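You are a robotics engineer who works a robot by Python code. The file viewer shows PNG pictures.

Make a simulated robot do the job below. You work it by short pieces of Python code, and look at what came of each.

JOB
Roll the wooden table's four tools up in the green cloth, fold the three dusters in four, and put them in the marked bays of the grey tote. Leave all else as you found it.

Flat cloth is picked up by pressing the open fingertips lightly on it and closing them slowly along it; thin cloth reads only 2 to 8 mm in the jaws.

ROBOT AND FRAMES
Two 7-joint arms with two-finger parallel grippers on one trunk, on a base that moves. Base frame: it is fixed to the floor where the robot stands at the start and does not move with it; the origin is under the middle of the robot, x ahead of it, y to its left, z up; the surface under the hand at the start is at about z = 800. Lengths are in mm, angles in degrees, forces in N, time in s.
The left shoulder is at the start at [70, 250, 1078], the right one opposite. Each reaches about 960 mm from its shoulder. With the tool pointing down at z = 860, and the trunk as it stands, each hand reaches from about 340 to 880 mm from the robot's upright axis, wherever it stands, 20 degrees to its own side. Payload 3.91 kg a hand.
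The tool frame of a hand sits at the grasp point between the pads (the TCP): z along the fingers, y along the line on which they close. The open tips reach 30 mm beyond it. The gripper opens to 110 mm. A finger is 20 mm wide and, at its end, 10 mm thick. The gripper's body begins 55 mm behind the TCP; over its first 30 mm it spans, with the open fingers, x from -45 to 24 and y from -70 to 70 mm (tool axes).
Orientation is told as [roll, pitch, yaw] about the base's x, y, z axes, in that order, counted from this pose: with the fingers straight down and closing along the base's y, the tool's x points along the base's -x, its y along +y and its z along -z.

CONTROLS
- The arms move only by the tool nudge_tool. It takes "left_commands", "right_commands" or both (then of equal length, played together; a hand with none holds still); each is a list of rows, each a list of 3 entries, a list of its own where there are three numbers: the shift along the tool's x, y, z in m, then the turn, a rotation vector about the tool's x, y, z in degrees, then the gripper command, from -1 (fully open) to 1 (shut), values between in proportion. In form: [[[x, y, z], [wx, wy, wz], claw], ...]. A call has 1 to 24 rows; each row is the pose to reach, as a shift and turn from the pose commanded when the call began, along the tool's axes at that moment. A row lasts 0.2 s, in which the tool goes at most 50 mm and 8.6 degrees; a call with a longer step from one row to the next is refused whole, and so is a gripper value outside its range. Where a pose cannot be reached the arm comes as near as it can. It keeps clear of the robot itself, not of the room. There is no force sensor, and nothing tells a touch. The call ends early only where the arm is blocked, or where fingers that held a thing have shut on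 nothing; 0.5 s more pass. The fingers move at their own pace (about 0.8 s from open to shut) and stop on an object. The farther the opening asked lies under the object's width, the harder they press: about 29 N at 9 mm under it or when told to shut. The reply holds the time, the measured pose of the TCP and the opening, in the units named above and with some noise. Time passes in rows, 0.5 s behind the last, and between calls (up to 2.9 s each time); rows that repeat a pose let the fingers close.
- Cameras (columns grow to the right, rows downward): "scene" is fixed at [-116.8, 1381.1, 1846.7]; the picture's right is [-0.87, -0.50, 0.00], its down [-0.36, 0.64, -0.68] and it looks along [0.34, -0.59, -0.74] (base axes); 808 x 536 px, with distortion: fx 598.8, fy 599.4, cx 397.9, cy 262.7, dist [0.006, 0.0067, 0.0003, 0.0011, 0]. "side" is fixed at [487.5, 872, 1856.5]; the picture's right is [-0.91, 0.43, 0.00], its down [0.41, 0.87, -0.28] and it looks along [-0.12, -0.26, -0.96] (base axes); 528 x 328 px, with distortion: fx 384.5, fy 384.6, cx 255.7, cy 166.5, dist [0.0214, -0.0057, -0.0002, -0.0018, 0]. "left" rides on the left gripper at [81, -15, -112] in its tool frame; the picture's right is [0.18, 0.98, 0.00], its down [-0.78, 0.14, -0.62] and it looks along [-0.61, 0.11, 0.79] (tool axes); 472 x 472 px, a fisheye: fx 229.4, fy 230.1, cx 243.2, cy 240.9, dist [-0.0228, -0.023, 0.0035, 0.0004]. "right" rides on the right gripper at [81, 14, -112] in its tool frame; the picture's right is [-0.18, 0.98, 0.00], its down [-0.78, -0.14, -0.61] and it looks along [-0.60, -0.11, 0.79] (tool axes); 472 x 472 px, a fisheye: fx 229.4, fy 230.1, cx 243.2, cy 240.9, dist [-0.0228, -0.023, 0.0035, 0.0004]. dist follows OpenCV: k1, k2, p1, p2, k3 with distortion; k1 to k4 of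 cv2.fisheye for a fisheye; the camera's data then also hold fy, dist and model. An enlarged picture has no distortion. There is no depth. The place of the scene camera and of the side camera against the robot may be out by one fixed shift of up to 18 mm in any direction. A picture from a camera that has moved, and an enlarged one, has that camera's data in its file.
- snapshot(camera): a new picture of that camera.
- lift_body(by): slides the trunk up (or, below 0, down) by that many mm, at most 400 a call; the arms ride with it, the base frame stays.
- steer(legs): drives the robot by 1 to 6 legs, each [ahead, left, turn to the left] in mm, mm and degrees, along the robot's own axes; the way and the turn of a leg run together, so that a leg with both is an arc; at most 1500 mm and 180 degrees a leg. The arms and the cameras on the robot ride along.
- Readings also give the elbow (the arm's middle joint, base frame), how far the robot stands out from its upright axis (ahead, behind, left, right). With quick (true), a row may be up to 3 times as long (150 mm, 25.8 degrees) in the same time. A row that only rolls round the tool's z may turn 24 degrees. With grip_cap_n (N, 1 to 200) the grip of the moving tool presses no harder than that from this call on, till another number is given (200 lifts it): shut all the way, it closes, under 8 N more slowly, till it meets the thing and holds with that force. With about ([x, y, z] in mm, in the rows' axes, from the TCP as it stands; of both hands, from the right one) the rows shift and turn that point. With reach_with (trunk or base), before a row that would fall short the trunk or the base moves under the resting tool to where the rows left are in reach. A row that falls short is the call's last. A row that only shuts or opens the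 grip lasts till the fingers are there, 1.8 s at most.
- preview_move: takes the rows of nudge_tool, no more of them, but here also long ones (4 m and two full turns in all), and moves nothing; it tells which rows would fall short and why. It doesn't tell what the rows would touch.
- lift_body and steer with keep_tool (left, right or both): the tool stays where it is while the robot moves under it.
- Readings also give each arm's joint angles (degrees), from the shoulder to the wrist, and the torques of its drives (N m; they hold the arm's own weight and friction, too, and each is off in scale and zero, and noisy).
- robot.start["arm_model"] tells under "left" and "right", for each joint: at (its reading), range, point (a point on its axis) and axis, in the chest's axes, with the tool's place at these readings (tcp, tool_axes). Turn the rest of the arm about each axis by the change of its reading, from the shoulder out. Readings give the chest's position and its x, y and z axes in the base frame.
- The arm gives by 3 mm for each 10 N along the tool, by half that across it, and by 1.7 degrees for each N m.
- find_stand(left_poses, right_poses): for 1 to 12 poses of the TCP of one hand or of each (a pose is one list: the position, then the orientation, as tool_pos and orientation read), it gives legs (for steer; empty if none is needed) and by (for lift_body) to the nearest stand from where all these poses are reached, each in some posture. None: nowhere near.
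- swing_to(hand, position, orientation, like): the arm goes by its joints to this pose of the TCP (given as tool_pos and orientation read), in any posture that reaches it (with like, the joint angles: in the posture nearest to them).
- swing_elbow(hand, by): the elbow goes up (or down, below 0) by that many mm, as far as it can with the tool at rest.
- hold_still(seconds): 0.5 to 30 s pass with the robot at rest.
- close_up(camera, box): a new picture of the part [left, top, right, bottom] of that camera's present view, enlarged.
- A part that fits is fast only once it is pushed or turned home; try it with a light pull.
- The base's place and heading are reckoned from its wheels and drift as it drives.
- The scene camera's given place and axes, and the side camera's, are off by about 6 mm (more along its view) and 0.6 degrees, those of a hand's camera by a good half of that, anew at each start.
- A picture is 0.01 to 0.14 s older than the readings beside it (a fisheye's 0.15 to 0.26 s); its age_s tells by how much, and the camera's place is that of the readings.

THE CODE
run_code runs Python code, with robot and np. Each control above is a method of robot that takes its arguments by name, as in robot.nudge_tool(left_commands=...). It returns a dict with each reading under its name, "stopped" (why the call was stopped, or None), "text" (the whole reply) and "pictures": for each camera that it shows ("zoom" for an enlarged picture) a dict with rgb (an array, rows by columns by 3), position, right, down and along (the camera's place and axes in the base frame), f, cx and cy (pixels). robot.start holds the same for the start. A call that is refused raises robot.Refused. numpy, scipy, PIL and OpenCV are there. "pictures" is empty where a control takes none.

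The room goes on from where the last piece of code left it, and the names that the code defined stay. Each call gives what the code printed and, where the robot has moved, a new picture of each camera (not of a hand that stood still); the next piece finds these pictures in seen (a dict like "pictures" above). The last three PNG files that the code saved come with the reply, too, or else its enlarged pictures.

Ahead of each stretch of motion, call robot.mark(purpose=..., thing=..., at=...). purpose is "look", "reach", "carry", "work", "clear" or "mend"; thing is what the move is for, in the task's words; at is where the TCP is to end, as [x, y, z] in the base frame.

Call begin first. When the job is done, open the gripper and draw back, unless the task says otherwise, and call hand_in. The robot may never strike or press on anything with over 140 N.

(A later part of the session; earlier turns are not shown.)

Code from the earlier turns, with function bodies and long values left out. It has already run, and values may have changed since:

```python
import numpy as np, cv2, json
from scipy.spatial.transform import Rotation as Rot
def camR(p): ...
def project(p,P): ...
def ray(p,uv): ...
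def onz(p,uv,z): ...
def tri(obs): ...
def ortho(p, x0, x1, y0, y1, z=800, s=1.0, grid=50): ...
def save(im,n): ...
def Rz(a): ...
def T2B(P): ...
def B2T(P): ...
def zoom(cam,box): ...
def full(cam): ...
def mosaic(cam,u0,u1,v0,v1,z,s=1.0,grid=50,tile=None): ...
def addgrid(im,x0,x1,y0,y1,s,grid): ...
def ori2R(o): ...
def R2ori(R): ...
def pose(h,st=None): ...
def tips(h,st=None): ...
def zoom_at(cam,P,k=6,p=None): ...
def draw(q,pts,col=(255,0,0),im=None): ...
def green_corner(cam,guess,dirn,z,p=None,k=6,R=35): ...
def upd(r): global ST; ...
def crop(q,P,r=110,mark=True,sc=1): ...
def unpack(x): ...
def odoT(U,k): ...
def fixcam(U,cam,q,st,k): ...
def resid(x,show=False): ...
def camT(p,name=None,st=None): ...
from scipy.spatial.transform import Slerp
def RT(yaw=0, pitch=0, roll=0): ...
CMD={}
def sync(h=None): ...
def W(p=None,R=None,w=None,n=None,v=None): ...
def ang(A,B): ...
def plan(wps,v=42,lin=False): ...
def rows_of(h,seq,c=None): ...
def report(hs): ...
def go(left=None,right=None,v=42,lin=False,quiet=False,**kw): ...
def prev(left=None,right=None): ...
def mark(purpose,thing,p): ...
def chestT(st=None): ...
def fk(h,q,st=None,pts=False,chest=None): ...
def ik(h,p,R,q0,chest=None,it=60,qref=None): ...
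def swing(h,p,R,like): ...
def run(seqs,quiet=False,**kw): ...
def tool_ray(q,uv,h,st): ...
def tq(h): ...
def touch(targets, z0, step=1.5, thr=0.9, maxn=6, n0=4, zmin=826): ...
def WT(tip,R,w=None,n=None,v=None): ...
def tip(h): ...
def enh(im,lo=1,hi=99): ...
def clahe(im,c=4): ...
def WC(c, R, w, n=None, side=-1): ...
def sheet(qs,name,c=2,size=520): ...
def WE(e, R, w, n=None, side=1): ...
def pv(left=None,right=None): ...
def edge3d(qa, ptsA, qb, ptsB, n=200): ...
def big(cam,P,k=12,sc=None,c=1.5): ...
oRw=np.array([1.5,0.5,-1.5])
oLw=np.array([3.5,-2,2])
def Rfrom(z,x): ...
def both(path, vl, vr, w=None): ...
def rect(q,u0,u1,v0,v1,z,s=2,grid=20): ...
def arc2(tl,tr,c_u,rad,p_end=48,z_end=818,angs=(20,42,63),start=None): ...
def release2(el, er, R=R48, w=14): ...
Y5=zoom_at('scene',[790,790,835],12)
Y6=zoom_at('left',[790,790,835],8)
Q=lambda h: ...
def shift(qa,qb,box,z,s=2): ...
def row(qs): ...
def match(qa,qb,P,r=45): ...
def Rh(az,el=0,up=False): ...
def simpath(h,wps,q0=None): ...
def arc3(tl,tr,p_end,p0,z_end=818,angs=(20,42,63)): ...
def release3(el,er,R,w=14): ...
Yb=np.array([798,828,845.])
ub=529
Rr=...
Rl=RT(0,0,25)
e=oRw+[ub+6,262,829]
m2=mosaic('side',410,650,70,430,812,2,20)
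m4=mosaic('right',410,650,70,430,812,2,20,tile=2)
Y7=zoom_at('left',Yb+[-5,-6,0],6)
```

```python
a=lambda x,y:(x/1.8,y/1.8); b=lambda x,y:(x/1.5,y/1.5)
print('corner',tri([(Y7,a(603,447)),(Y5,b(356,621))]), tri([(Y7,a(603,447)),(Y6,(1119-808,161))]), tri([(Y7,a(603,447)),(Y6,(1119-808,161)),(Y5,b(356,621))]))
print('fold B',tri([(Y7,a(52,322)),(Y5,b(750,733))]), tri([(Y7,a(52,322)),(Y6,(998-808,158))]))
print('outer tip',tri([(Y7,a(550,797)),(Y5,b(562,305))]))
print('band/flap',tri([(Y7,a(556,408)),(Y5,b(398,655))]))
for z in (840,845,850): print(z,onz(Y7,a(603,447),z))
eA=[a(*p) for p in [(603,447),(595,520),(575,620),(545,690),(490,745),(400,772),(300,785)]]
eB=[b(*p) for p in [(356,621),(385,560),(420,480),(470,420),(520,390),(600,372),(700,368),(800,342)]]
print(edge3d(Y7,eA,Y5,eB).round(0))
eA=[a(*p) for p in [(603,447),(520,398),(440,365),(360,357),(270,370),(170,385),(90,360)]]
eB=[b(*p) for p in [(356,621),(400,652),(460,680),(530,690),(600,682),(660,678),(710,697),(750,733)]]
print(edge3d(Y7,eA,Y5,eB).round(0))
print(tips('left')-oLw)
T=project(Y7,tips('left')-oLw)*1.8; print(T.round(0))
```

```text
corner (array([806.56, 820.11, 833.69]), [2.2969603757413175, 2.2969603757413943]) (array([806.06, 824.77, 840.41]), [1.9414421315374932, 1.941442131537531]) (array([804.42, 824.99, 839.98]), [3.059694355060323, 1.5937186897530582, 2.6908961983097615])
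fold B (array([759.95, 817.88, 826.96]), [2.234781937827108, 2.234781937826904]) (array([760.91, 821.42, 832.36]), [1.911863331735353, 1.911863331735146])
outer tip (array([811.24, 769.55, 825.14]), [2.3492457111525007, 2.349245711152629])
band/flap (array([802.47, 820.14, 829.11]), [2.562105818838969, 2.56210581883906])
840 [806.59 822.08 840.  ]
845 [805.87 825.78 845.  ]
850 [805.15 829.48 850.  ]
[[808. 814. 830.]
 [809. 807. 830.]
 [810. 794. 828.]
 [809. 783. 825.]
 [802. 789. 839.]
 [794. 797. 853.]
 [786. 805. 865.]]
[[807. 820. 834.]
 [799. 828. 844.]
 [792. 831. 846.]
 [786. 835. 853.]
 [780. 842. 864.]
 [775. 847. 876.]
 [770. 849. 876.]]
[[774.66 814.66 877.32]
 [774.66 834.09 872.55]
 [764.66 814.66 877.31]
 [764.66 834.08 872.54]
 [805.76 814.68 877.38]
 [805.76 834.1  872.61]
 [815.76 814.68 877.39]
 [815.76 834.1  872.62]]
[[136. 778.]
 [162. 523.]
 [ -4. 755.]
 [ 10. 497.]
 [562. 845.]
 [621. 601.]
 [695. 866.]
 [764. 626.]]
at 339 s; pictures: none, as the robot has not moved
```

```python
Ry=RT(-90,0,-10); gy=np.array([793,815.5,835.])
mark('reach','yellow duster',gy-30*Ry[:,2])
go(left=[WT(oLw+gy-22*Ry[:,2],Ry,29,1),WT(oLw+gy,Ry,28,2)],lin=True)
Y7=zoom_at('left',Yb+[-5,-6,0],5); Y8=zoom_at('scene',Yb,14)
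sheet([Y7,Y8],'a.png',c=1.5)
```

```text
t 341.0 rows 3
  left: at [797.2 818.1 866.8] err [ 0.7 -0.6  0.3] ang 0.2 w 28.1 q [92.6, 16.5, -101.6, 33.7, 109.9, -83.2, -74.8] tq [33.29, -0.84, 7.72, -0.88, 0.22, 0.01, 0.04]
a.png offsets [  0 472]
at 341 s; pictures: scene, left, side, a.png
```

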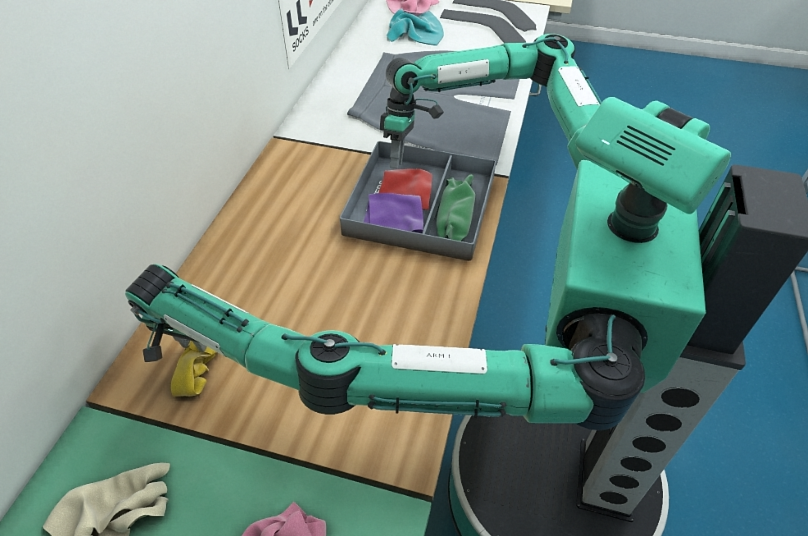

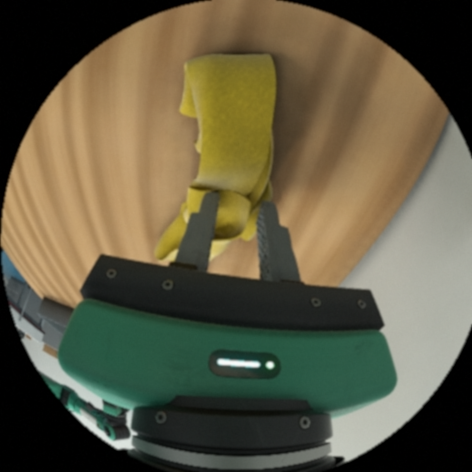

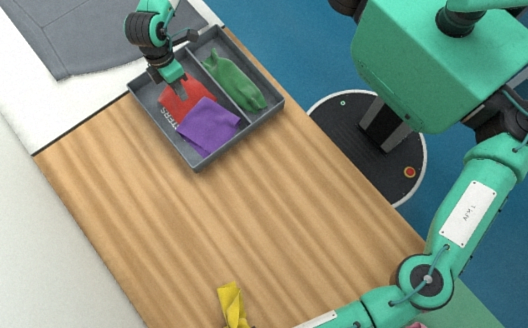

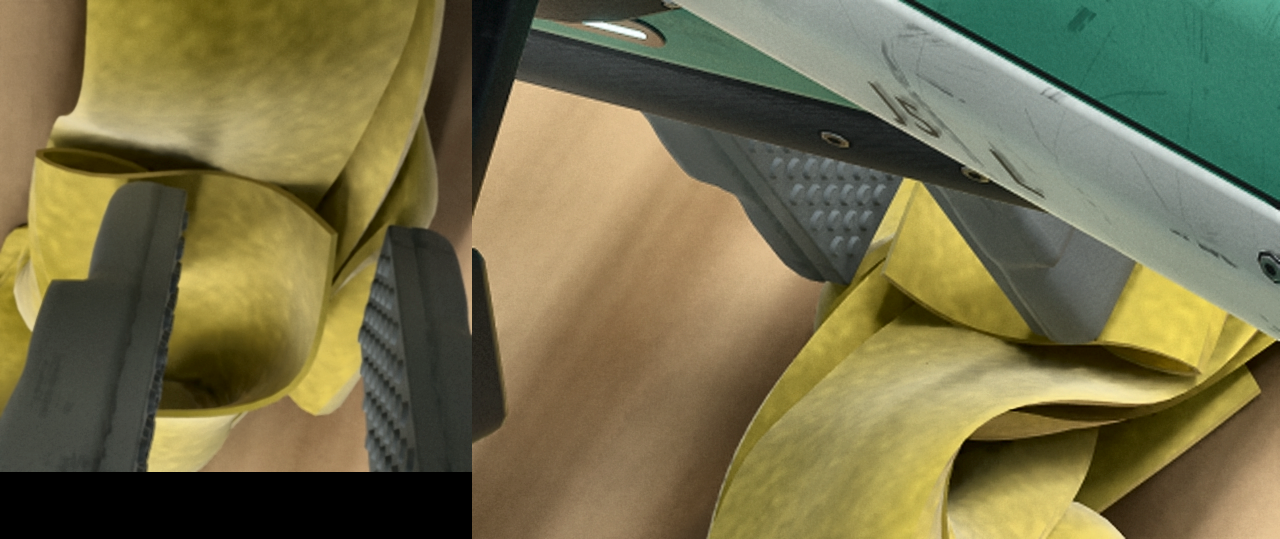

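```python
ein=oLw+gy-14*Ry[:,1]+[1.5,1,-1.5]
go(left=[WE(ein,Ry,26,1,side=-1),WE(ein+[1,0,0],Ry,6,4,side=-1),W(None,None,0,1)],lin=True)
Y7=zoom_at('left',tip('left'),5); Y8=zoom_at('scene',Yb+[-10,0,0],14)
sheet([Y7,Y8],'a.png',c=1.5)
```

```text
t 342.9 rows 6
  left: at [788.4 819.4 865.8] err [ 0.4 -0.3  0.8] ang 0.2 w 2.3 q [92.9, 18.9, -101.4, 38.6, 109.4, -82.4, -72.5] tq [32.67, -0.89, 7.97, 0.08, 0.17, 0.05, 0.05]
a.png offsets [  0 472]
at 343 s; pictures: scene, left, side, a.png
```

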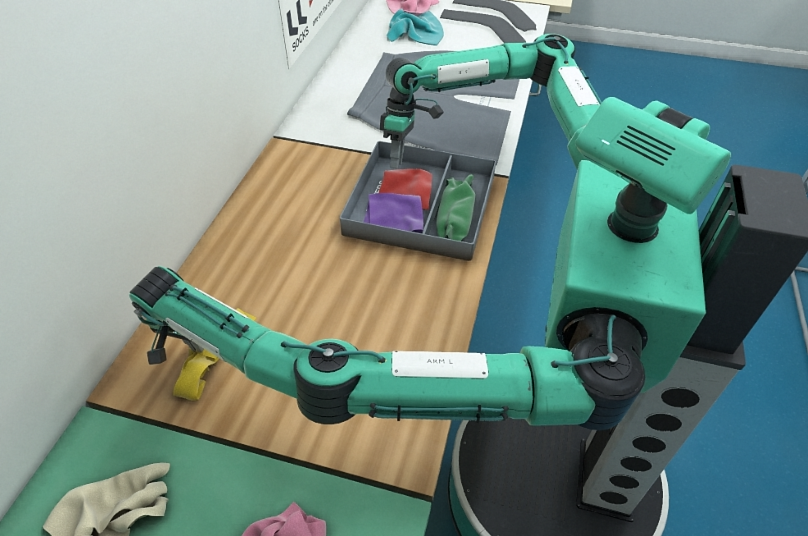

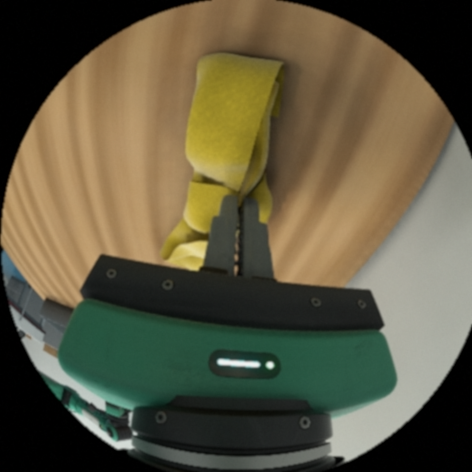

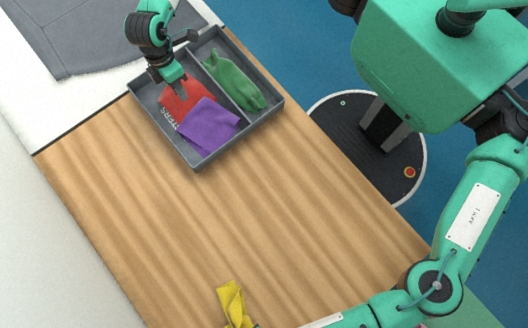

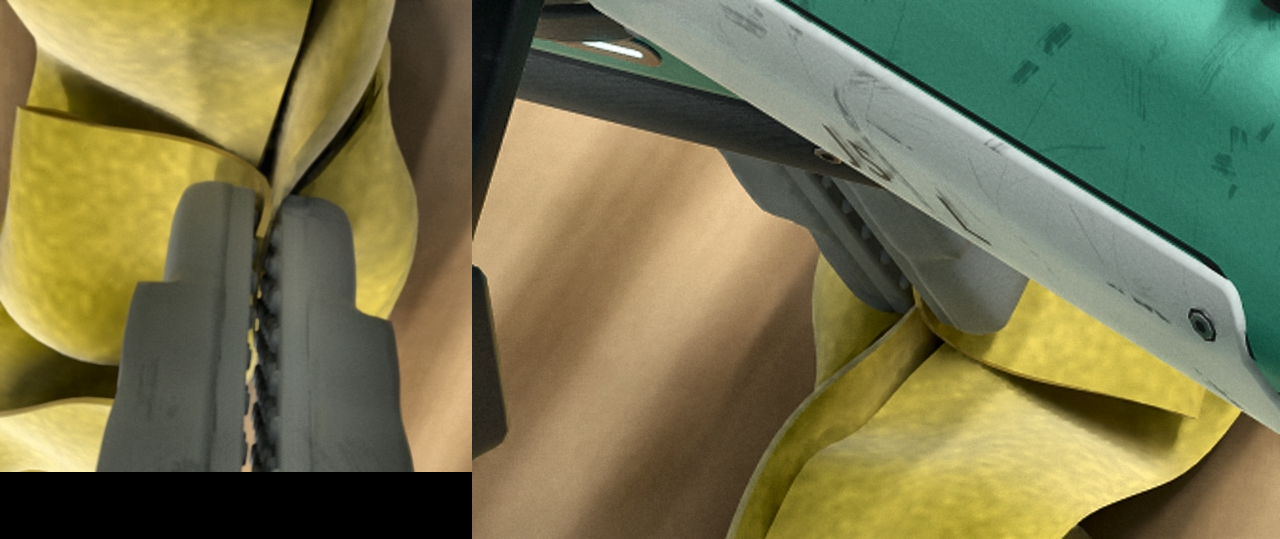

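```python
mark('work','yellow duster',[775,805,945])
go(left=[WT(oLw+[778,808,915],RT(-90,4,-8),0,3)])
Y7=zoom_at('left',tip('left'),3.5); Y8=zoom_at('scene',tip('left')+[0,0,-30],8); Y9=zoom_at('right',tip('left')+[0,0,-30],8)
sheet([Y7,Y8],'a.png',c=1.5); sheet([Y9],'b.png',c=1.5)
```

```text
t 344.0 rows 3
  left: at [779.6 810.5 947.5] err [0.2 0.3 0.9] ang 0.2 w 2.3 q [100.8, 21.7, -103.1, 47.2, 109.2, -83.4, -66.2] tq [32.28, -2.36, 9.24, -1.05, 0.25, -0.01, -0.02]
a.png offsets [  0 472]
b.png offsets [0]
at 344 s; pictures: scene, left, side, a.png, b.png
```

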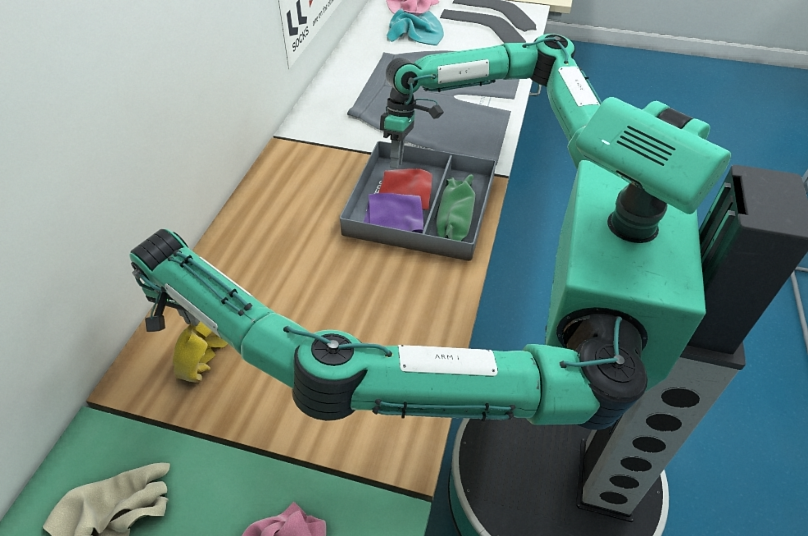

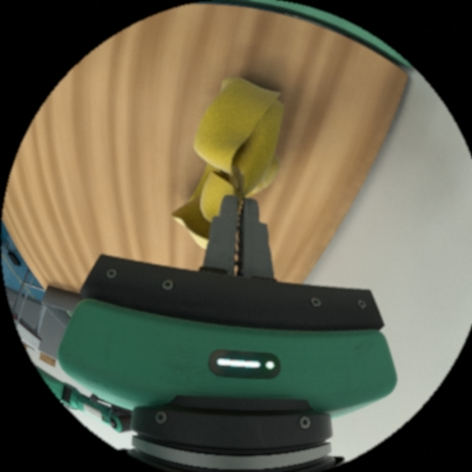

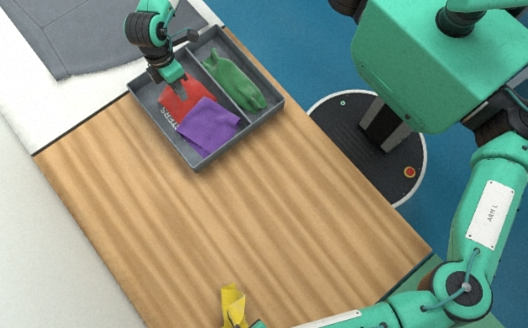

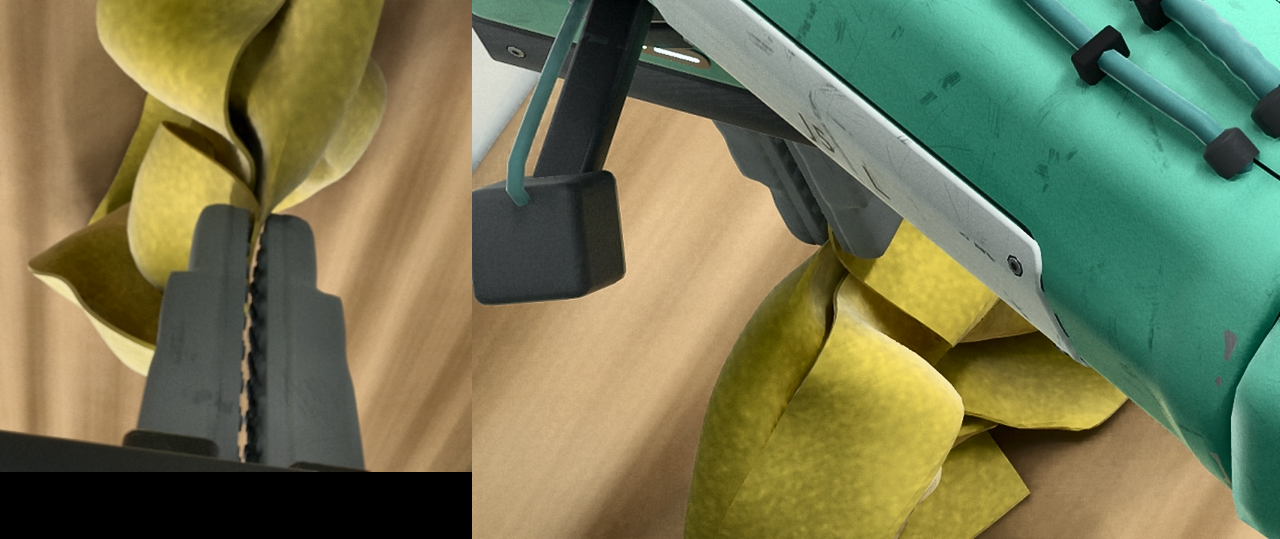

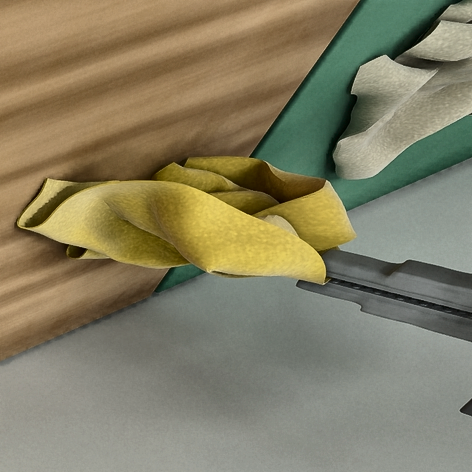

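```python
Lw=[WT(oLw+[740,770,1060],RT(-90,14,-4),0,5),WT(oLw+[670,690,1185],RT(-90,16,0),0,5),WT(oLw+[610,620,1215],RT(-90,14,0),0,5)]
Rr0=Rh(75,-15,up=True)
Rs=Slerp([0,1],Rot.from_matrix([CMD['right'][1],Rr0]))
Rw=[WT(oRw+[540,290,950],Rs(1/3).as_matrix(),30,5),WT(oRw+[550,370,985],Rs(2/3).as_matrix(),38,5),WT(oRw+[560,450,1000],Rr0,44,5)]
print(ang(CMD['right'][1],Rr0)); simpath('right',Rw); simpath('left',Lw); print(pv(Lw,Rw))
```

```text
112.91314357692734
2 [543. 252. 960.] [ 104.   65. -100.   96.  -55.   82. -132.] 0.0 [ 235.  -19. 1107.]
5 [546. 284. 978.] [ 103.   64.  -99.   95.  -43.   77. -117.] 0.0 [ 240.  -17. 1103.]
8 [551. 329. 995.] [ 101.   64.  -99.   98.  -34.   66. -101.] 0.0 [ 242.  -16. 1099.]
11 [ 553.  375. 1003.] [ 100.   65. -100.  104.  -26.   49.  -86.] 0.0 [ 240.  -17. 1092.]
14 [ 554.  423. 1006.] [  99.   64. -102.  112.  -20.   28.  -73.] 0.0 [ 245.  -15. 1089.]
2 [ 756.  790. 1036.] [ 109.   24. -103.   57.  107.  -84.  -58.] 0.0 [ 399.  982. 1183.]
5 [ 724.  757. 1120.] [ 117.   23. -102.   63.  106.  -87.  -52.] 0.0 [ 381.  978. 1231.]
8 [ 679.  704. 1201.] [ 124.   19. -100.   64.  108.  -93.  -46.] 0.0 [ 366.  946. 1279.]
11 [ 640.  659. 1234.] [128.  15. -99.  65. 111. -97. -41.] 0.0 [ 357.  922. 1302.]
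14 [ 606.  618. 1246.] [129.  12. -97.  66. 114. -98. -36.] 0.0 [ 351.  902. 1315.]
every row is in reach
True
at 344 s; pictures: scene, side
```

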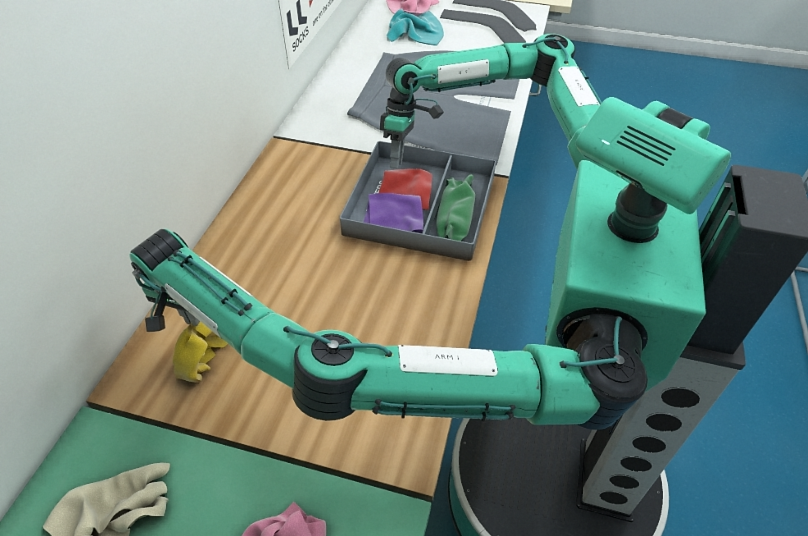

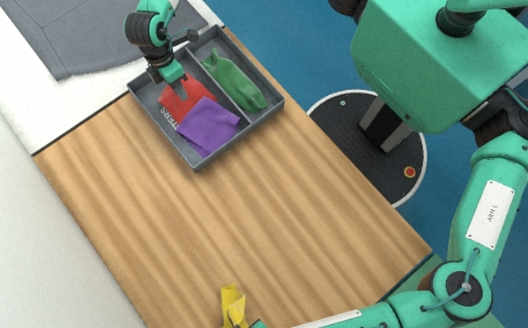

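```python
Rr0=Rh(88,-15,up=True); Rs=Slerp([0,1],Rot.from_matrix([CMD['right'][1],Rr0]))
Rw=[WT(oRw+[543,290,950],Rs(1/3).as_matrix(),30,5),WT(oRw+[560,375,985],Rs(2/3).as_matrix(),38,5),WT(oRw+[585,460,1000],Rr0,44,5)]
assert pv(Lw,Rw)
mark('work','yellow duster',[606,618,1246])
go(Lw,Rw)
```

```text
every row is in reach
t 348.1 rows 15
  left: at [ 606.1  617.7 1246.7] err [-0.1 -0.3  0.6] ang 0.2 w 2.3 q [129.8, 12.2, -97.0, 66.6, 113.7, -98.6, -35.8] tq [24.04, 1.39, 8.82, -4.32, -0.16, 0.08, 0.1]
  right: at [ 585.1  431.4 1006.2] err [-0.4 -0.2 -0.1] ang 0.2 w 43.7 q [94.3, 56.7, -97.0, 98.7, -15.3, 46.3, -81.1] tq [19.54, -1.18, 10.37, 0.17, 0.51, 0.02, 0.02]
at 348 s; pictures: scene, right, left, side
```

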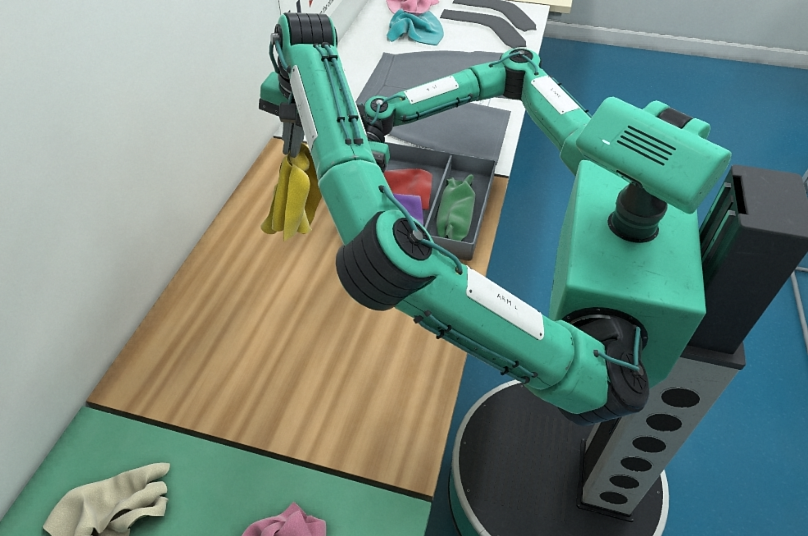

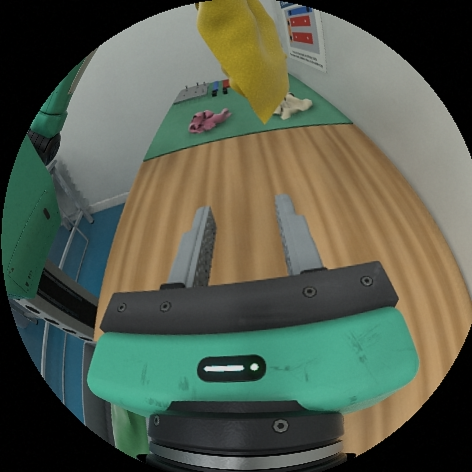

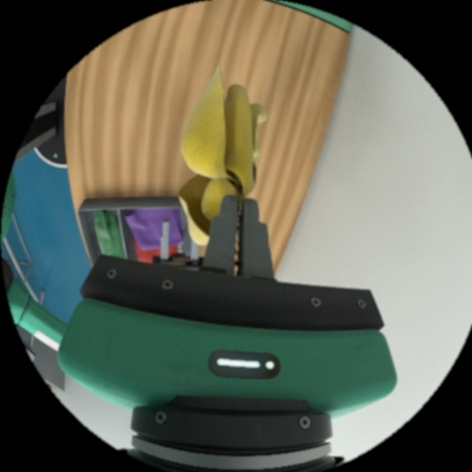

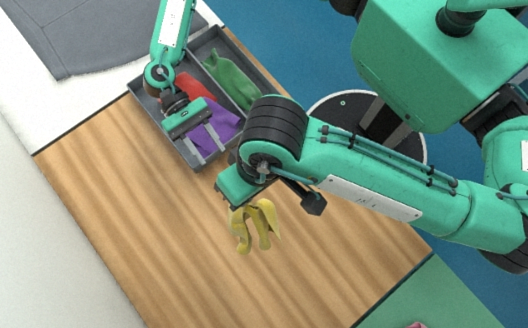

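```python
t=np.array([610,620,1070.])
H1=zoom_at('scene',t,2.6); H2=zoom_at('side',t,3.5); H3=zoom_at('right',t,1.5); H4=zoom_at('left',t,2.5)
sheet([H1,H2],'a.png',c=1.5); sheet([H3,H4],'b.png',c=1.5)
```

```text
a.png offsets [  0 808]
b.png offsets [  0 472]
at 350 s; pictures: a.png, b.png
```

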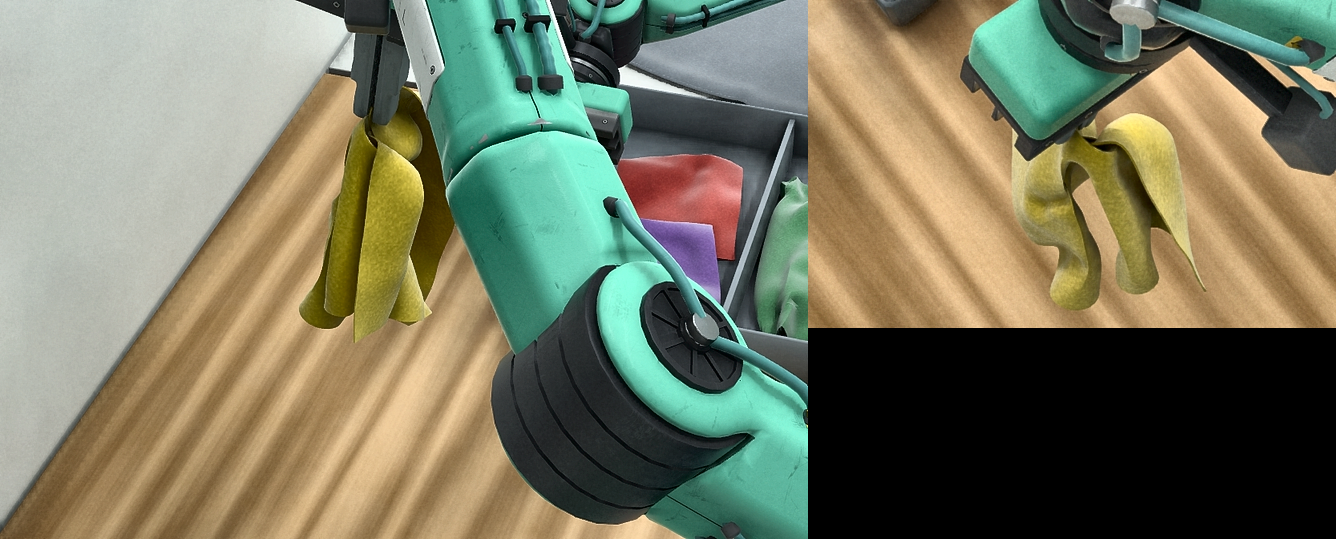

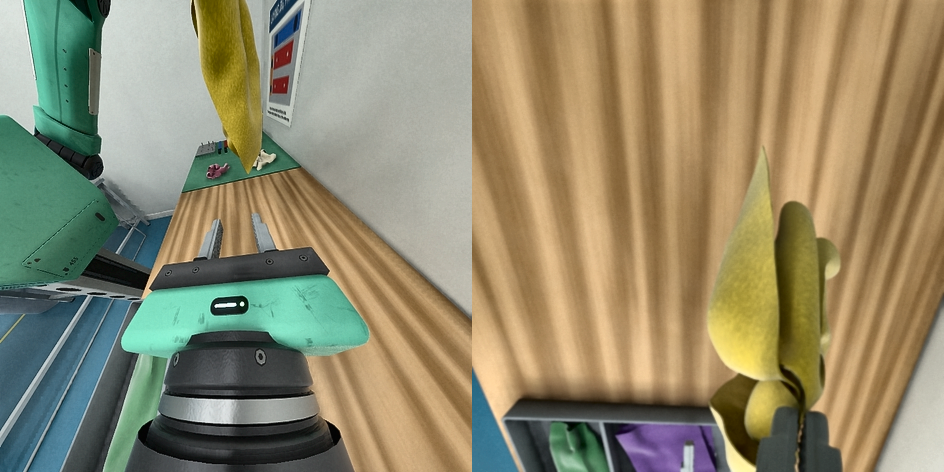

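```python
Ka,res=tri([(H1,(355,342)),(H2,(1206-808,291)),(H4,(763-472,147))]); print(Ka,res)
H5=zoom('right',[165,0,335,170]); H6=zoom_at('scene',[610,600,1040],7); H7=zoom_at('side',[620,620,1060],7)
save(cv2.resize(clahe(H5['rgb'],2),None,fx=1.7,fy=1.7,interpolation=cv2.INTER_CUBIC),'a.png')
sheet([H6,H7],'b.png',c=2)
d=ray(H3,(248,172)); o=np.array(H3['position'])
for v_ in (540,560,580,600,620,640): 
    P=o+d*(v_-o[1])/d[1]; print(P.round(0),project(H6,P).round(0),project(H7,P).round(0),project(H4,P).round(0))
```

```text
[ 601.06  722.29 1100.12] [0.514812614126737, 1.7698477496193041, 2.1655591685108426]
b.png offsets [  0 808]
[ 615.  540. 1028.] [473. 163.] [125. -23.] [275. 395.]
[ 617.  560. 1019.] [444. 230.] [160.  36.] [278. 373.]
[ 619.  580. 1010.] [415. 297.] [195.  94.] [281. 351.]
[ 622.  600. 1001.] [385. 364.] [230. 152.] [284. 328.]
[624. 620. 992.] [355. 433.] [264. 210.] [287. 304.]
[626. 640. 983.] [325. 502.] [298. 266.] [290. 280.]
at 350 s; pictures: a.png, b.png
```

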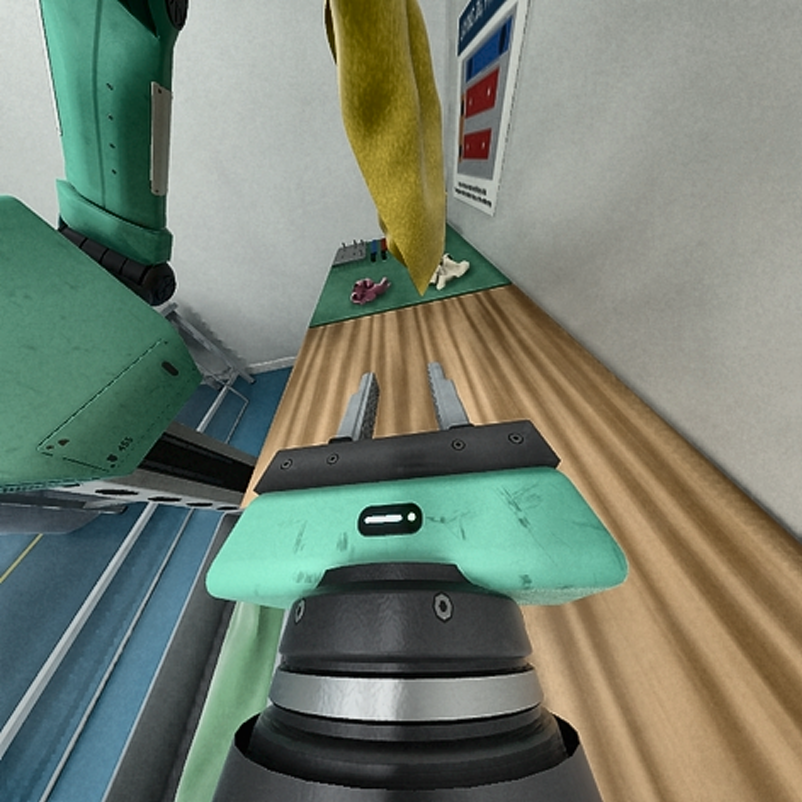

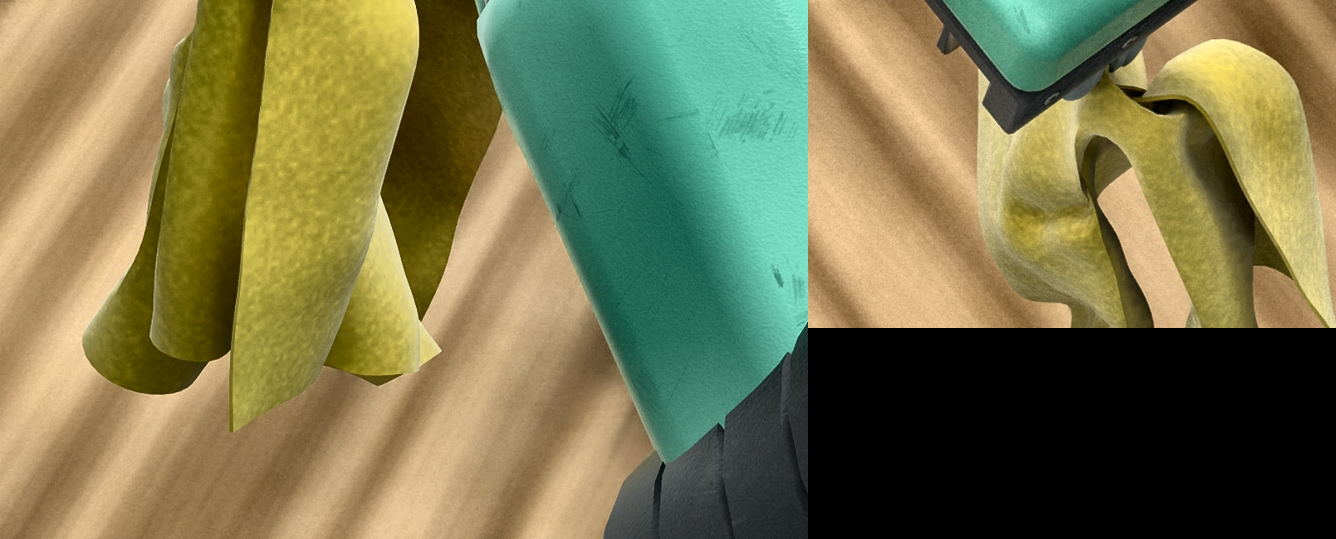

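```python
Lw=[WT(oLw+[608,638,1215],RT(-175,10,0),0,11),WT(oLw+[605,655,1215],RT(-262,7,0),0,11)]
Rr0=Rh(92,-12,up=True)
Rw=[WT(oRw+[592,460,1055],Rr0,44,11),WT(oRw+[598,460,1112],Rr0,44,11)]
simpath('left',Lw); simpath('right',Rw); print(pv(Lw,Rw))
```

```text
2 [ 606.  623. 1246.] [ 128.   13.  -95.   66.  112. -100.  -59.] 0.0 [ 357.  906. 1307.]
5 [ 606.  628. 1246.] [ 126.   13.  -92.   66.  111. -102.  -83.] 0.0 [ 362.  909. 1300.]
8 [ 606.  633. 1246.] [ 125.   13.  -90.   65.  110. -104. -106.] 0.0 [ 367.  910. 1293.]
11 [ 606.  638. 1247.] [ 124.   14.  -88.   64.  109. -106. -129.] 0.0 [ 371.  911. 1287.]
14 [ 606.  642. 1247.] [ 123.   14.  -86.   64.  108. -108. -153.] 0.0 [ 374.  914. 1281.]
17 [ 606.  647. 1247.] [ 120.   14.  -80.   64.  104. -111. -172.] 0.0 [ 384.  914. 1264.]
20 [ 605.  651. 1247.] [ 114.   13.  -70.   63.   96. -115. -172.] 10.6 [ 402.  906. 1235.]
21 [ 605.  653. 1247.] [ 114.   12.  -69.   63.   96. -115. -172.] 13.4 [ 403.  905. 1233.]
2 [ 588.  431. 1021.] [ 95.  56. -96.  97. -14.  48. -81.] 0.0 [ 295.   17. 1083.]
5 [ 591.  431. 1035.] [ 96.  55. -96.  95. -13.  50. -80.] 0.0 [ 298.   20. 1086.]
8 [ 593.  431. 1050.] [ 96.  54. -95.  94. -13.  52. -80.] 0.0 [ 301.   23. 1089.]
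11 [ 595.  431. 1065.] [ 97.  54. -94.  93. -12.  54. -79.] 0.0 [ 304.   25. 1094.]
14 [ 597.  431. 1080.] [ 98.  53. -94.  92. -12.  54. -78.] 0.0 [ 305.   27. 1100.]
17 [ 599.  431. 1096.] [100.  53. -94.  91. -12.  55. -76.] 0.0 [ 306.   29. 1107.]
20 [ 600.  431. 1111.] [101.  53. -94.  91. -12.  56. -75.] 0.0 [ 307.   31. 1114.]
21 [ 601.  431. 1117.] [102.  52. -94.  90. -12.  56. -74.] 0.0 [ 307.   31. 1116.]
left hand would fall short: row 2 (row 2: joint 6, 7 at its end (1 is at the shoulder); short by 7.0 mm and 34.0 degrees; another posture of the arm reaches the last pose; with reach_with the robot looks for a place from which the rows are in reach)
False
at 350 s; pictures: scene, side
```

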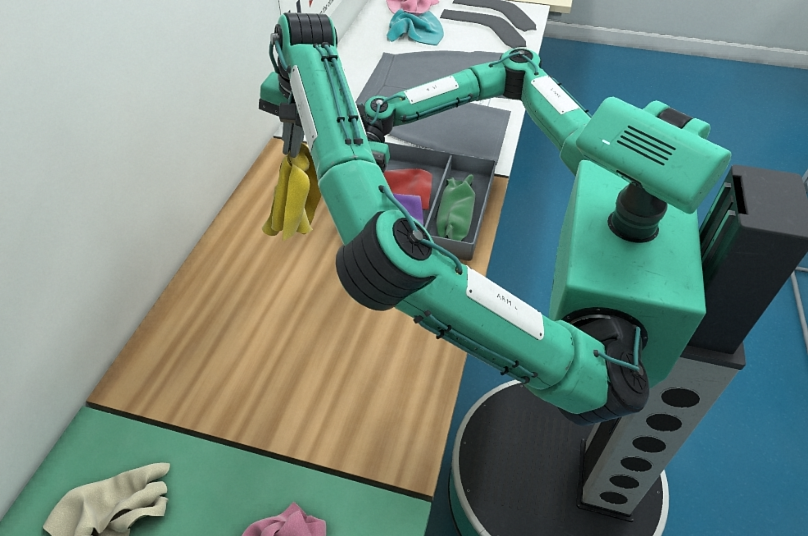

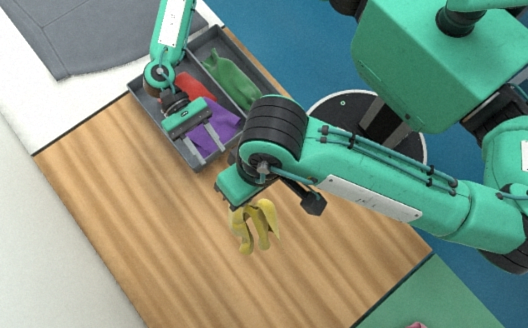

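```python
Lw=[WT(oLw+[612,638,1215],RT(-8,11,0),0,10),WT(oLw+[615,655,1215],RT(75,8,0),0,10)]
Rr0=Rh(76,-12,up=True)
Rw=[WT(oRw+[572,460,1055],Rh(82,-13,up=True),44,10),WT(oRw+[568,465,1115],Rr0,44,10)]
simpath('left',Lw); simpath('right',Rw); ok=pv(Lw,Rw); assert ok
mark('reach','yellow duster',[562,437,1120])
go(Lw,Rw)
```

```text
2 [ 607.  624. 1246.] [ 131.   12. -100.   66.  116.  -98.  -13.] 0.0 [ 346.  901. 1322.]
5 [ 608.  629. 1246.] [ 132.   12. -103.   65.  119.  -97.   10.] 0.0 [ 341.  901. 1328.]
8 [ 609.  634. 1246.] [ 134.   12. -106.   65.  122.  -96.   33.] 0.0 [ 335.  901. 1335.]
11 [ 611.  639. 1247.] [ 135.   12. -109.   64.  125.  -96.   55.] 0.0 [ 329.  899. 1341.]
14 [ 612.  644. 1247.] [ 136.   11. -113.   63.  128.  -95.   76.] 0.0 [ 323.  895. 1348.]
17 [ 613.  649. 1247.] [ 138.   11. -116.   63.  131.  -94.   96.] 0.0 [ 318.  892. 1354.]
20 [ 614.  653. 1247.] [ 139.   10. -120.   62.  135.  -93.  117.] 0.0 [ 312.  888. 1361.]
2 [ 580.  432. 1022.] [ 96.  57. -97. 100. -15.  44. -79.] 0.0 [ 284.   10. 1086.]
5 [ 575.  432. 1038.] [ 98.  59. -97. 102. -16.  42. -76.] 0.0 [ 277.    5. 1092.]
8 [ 570.  432. 1055.] [100.  60. -97. 104. -16.  40. -74.] 0.0 [ 270.    1. 1098.]
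11 [ 568.  432. 1072.] [102.  60. -98. 106. -17.  37. -71.] 0.0 [ 265.   -2. 1106.]
14 [ 565.  433. 1089.] [104.  61. -98. 107. -17.  35. -68.] 0.0 [ 261.   -3. 1114.]
17 [ 563.  435. 1107.] [107.  61. -99. 108. -18.  33. -65.] 0.0 [ 257.   -4. 1124.]
19 [ 562.  437. 1120.] [ 109.   61. -100.  108.  -19.   32.  -62.] 0.0 [ 255.   -4. 1131.]
every row is in reach
t 355.2 rows 21
  left: at [ 614.1  652.3 1247.4] err [-0.3 -0.7  0.7] ang 0.3 w 2.1 q [140.1, 9.9, -120.6, 62.6, 135.7, -92.9, 116.7] tq [22.88, 1.39, 7.3, -6.23, -0.1, 0.07, 0.13]
  right: at [ 561.8  436.8 1120. ] err [-0.6 -0.3  0.3] ang 0.1 w 43.7 q [109.0, 61.3, -99.2, 109.1, -19.4, 32.2, -61.6] tq [17.54, -5.1, 10.27, -1.97, 0.43, -0.48, 0.01]
at 355 s; pictures: scene, right, left, side
```

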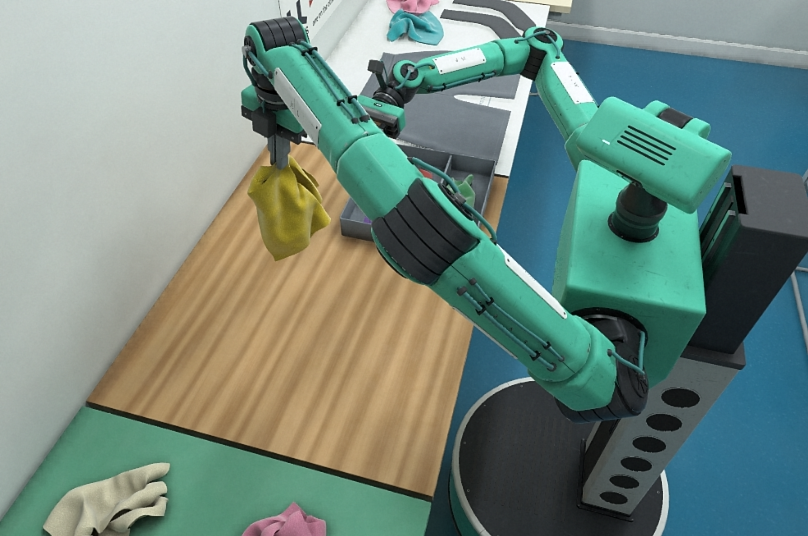

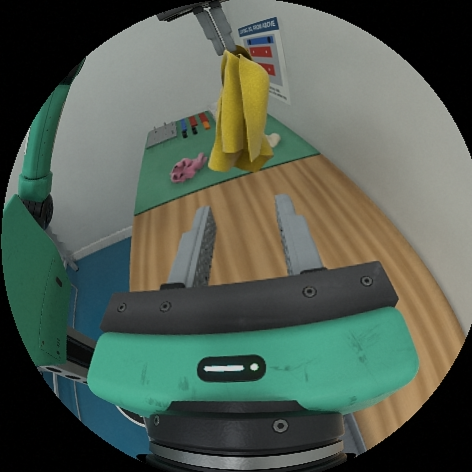

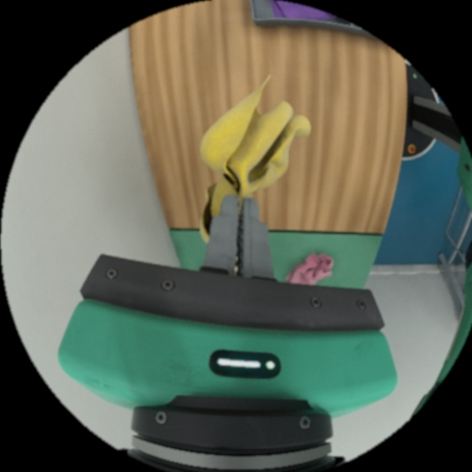

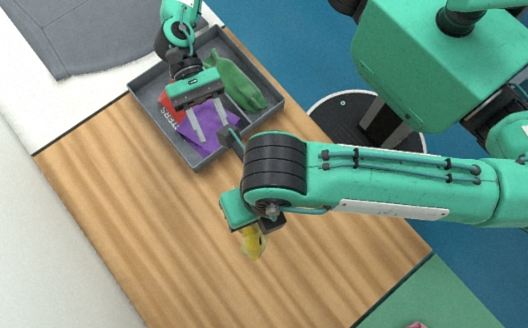

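```python
t=np.array([595,570,1100.])
H1=zoom_at('scene',t,4); H2=zoom_at('side',t,5); H3=zoom_at('right',t,2); H4=zoom_at('left',t,2.5)
sheet([H1,H2],'a.png',c=1.5); sheet([H3,H4],'b.png',c=1.5)
```

```text
a.png offsets [  0 808]
b.png offsets [  0 472]
at 357 s; pictures: a.png, b.png
```

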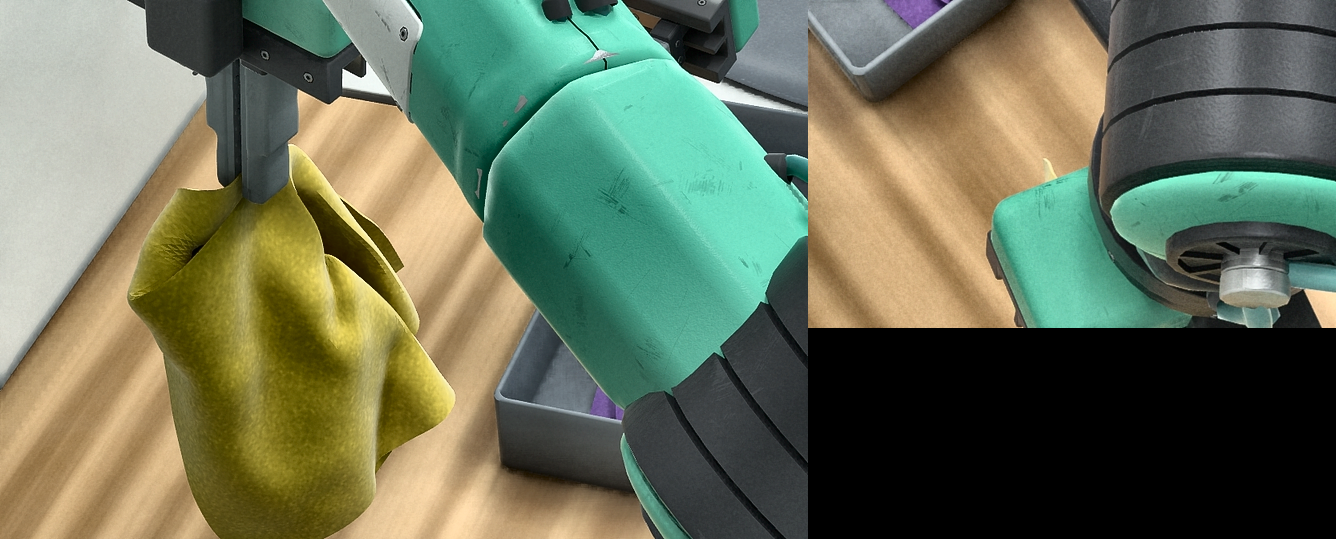

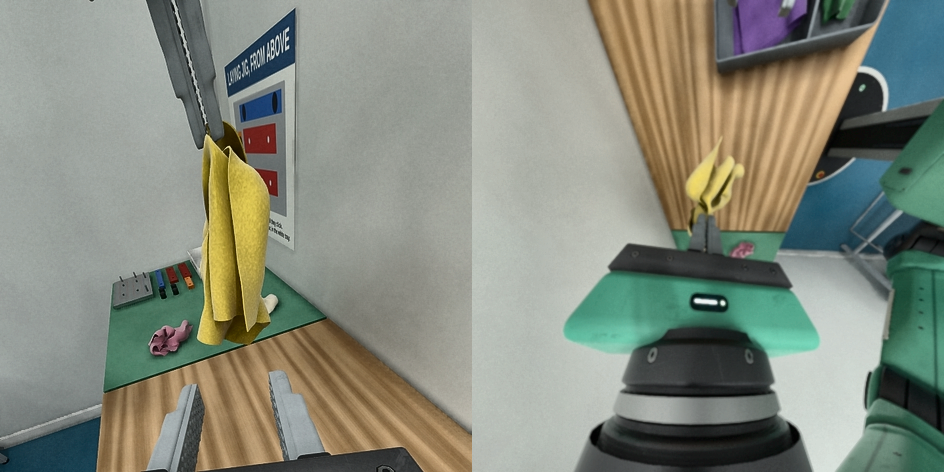

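```python
Ka,res=tri([(H1,(403,268)),(H2,(1046-808,158)),(H4,(722-472,136))]); print(Ka,res,project(H3,Ka))
H5=zoom_at('right',Ka+[5,20,15],6); H6=zoom_at('left',Ka+[8,30,20],6); H7=zoom_at('scene',Ka,10); H8=zoom_at('side',Ka,10)
sheet([H5,H6],'a.png',c=2); sheet([H7,H8],'b.png',c=2)
print([project(q,Ka).round(0) for q in (H5,H6,H7,H8)])
```

```text
[ 601.89  557.65 1090.86] [0.9314827326665653, 1.860631375804513, 1.441547885881317] [247.46 335.71]
a.png offsets [  0 472]
b.png offsets [  0 808]
[array([250., 376.]), array([260., 126.]), array([411., 274.]), array([269., 171.])]
at 357 s; pictures: a.png, b.png
```

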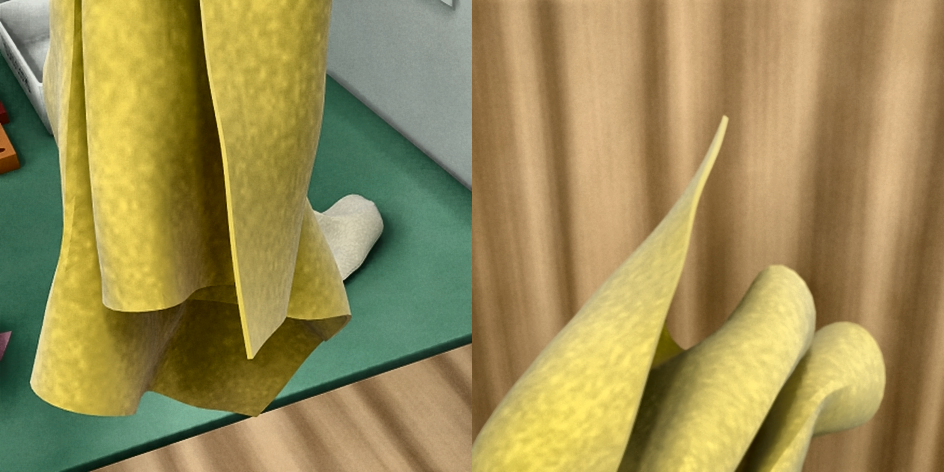

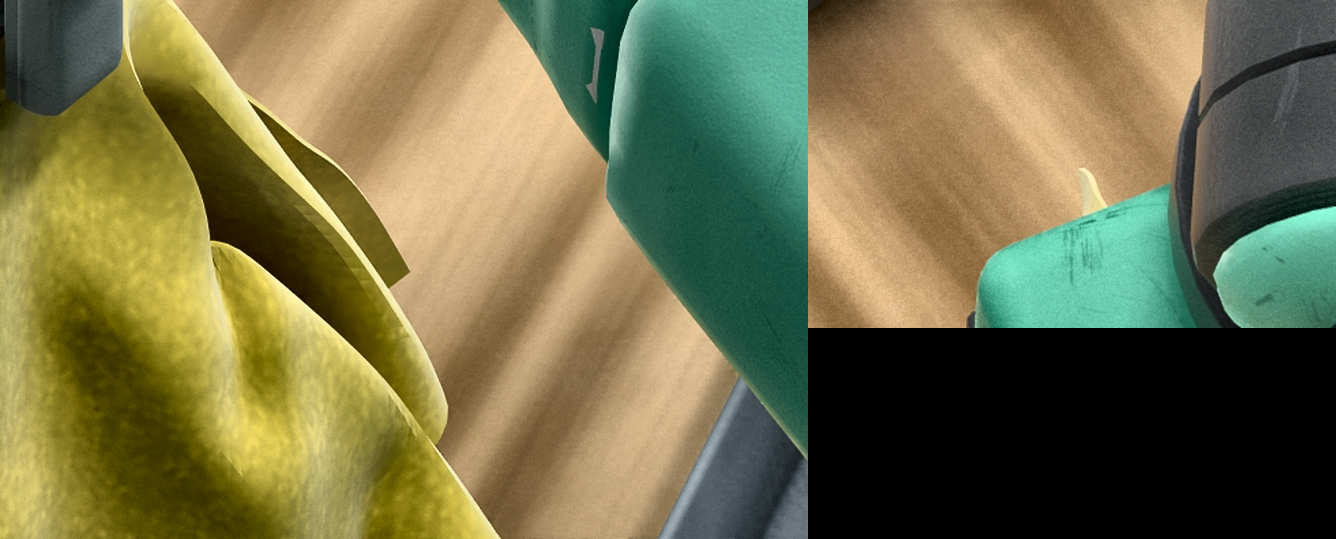

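```python
Ka,res=tri([(H5,(250,358)),(H6,(253,117)),(H7,(410,272)),(H8,(275,169))]); print(Ka,res)
print('up',edge3d(H7,[(392,242),(375,215),(335,160),(290,132),(250,95)],H5,[(250,358),(238,280),(225,180),(212,80),(200,0)]).round(0))
print('down',edge3d(H7,[(399,280),(388,287)],H5,[(250,358),(270,334),(290,310),(300,250)]).round(0))
print('down2',edge3d(H5,[(262,344),(275,328),(288,312)],H6,[(253,117),(235,150),(215,195),(180,245),(130,300),(60,380)]).round(0))
print('neighbour fold',tri([(H5,(140,311)),(H6,(305,265)),(H7,(440,430))]))
print(project(H3,tips('right')-oRw).round(0))
```

```text
[ 602.13  557.98 1093.49] [1.210634707378802, 2.2983728970911543, 1.4327836663799312, 1.43574855534841]
up [[ 603.  561. 1101.]
 [ 604.  565. 1111.]
 [ 607.  573. 1130.]
 [ 610.  584. 1145.]
 [ 613.  589. 1155.]]
down [[ 603.  561. 1092.]
 [ 604.  563. 1092.]]
down2 [[ 606.  560. 1096.]
 [ 612.  568. 1094.]
 [ 617.  574. 1093.]]
neighbour fold (array([ 586.41,  590.77, 1089.98]), [5.059606446956717, 6.049183707705618, 6.00700557676537])
[[207. 407.]
 [198. 381.]
 [192. 409.]
 [183. 383.]
 [272. 397.]
 [269. 369.]
 [287. 394.]
 [286. 366.]]
at 357 s; pictures: none, as the robot has not moved
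```

```python
Rg=Rh(70,-8,up=True)
gr=Ka+19*Rg[:,2]+4*Rg[:,0]; print(gr)
Rw=[WT(oRw+gr-55*Rg[:,2],Rg,46,2),WT(oRw+gr,Rg,46,3)]
simpath('right',Rw); assert pv(right=Rw)
mark('reach','yellow duster',gr-30*Rg[:,2])
go(right=Rw)
H5=zoom_at('right',gr,3); H6=zoom_at('left',gr,6); H7=zoom_at('scene',gr,10)
sheet([H5,H6],'a.png',c=1.5); sheet([H7],'b.png',c=1.5)
```

```text
[ 608.76  576.18 1094.81]
2 [ 589.  519. 1101.] [ 106.   51. -100.  109.  -20.   14.  -61.] 0.0 [ 312.   38. 1133.]
4 [ 600.  549. 1097.] [ 105.   46. -100.  107.  -20.   11.  -61.] 0.0 [ 334.   61. 1136.]
every row is in reach
t 358.1 rows 5
  right: at [ 600.   548.5 1097.5] err [-0.1 -0.2  0. ] ang 0.2 w 46.6 q [104.7, 46.8, -99.7, 107.5, -22.0, 11.7, -59.1] tq [20.56, -2.92, 10.47, -1.91, 0.1, -0.34, 0.02]
a.png offsets [  0 472]
b.png offsets [0]
at 359 s; pictures: scene, right, side, a.png, b.png
```

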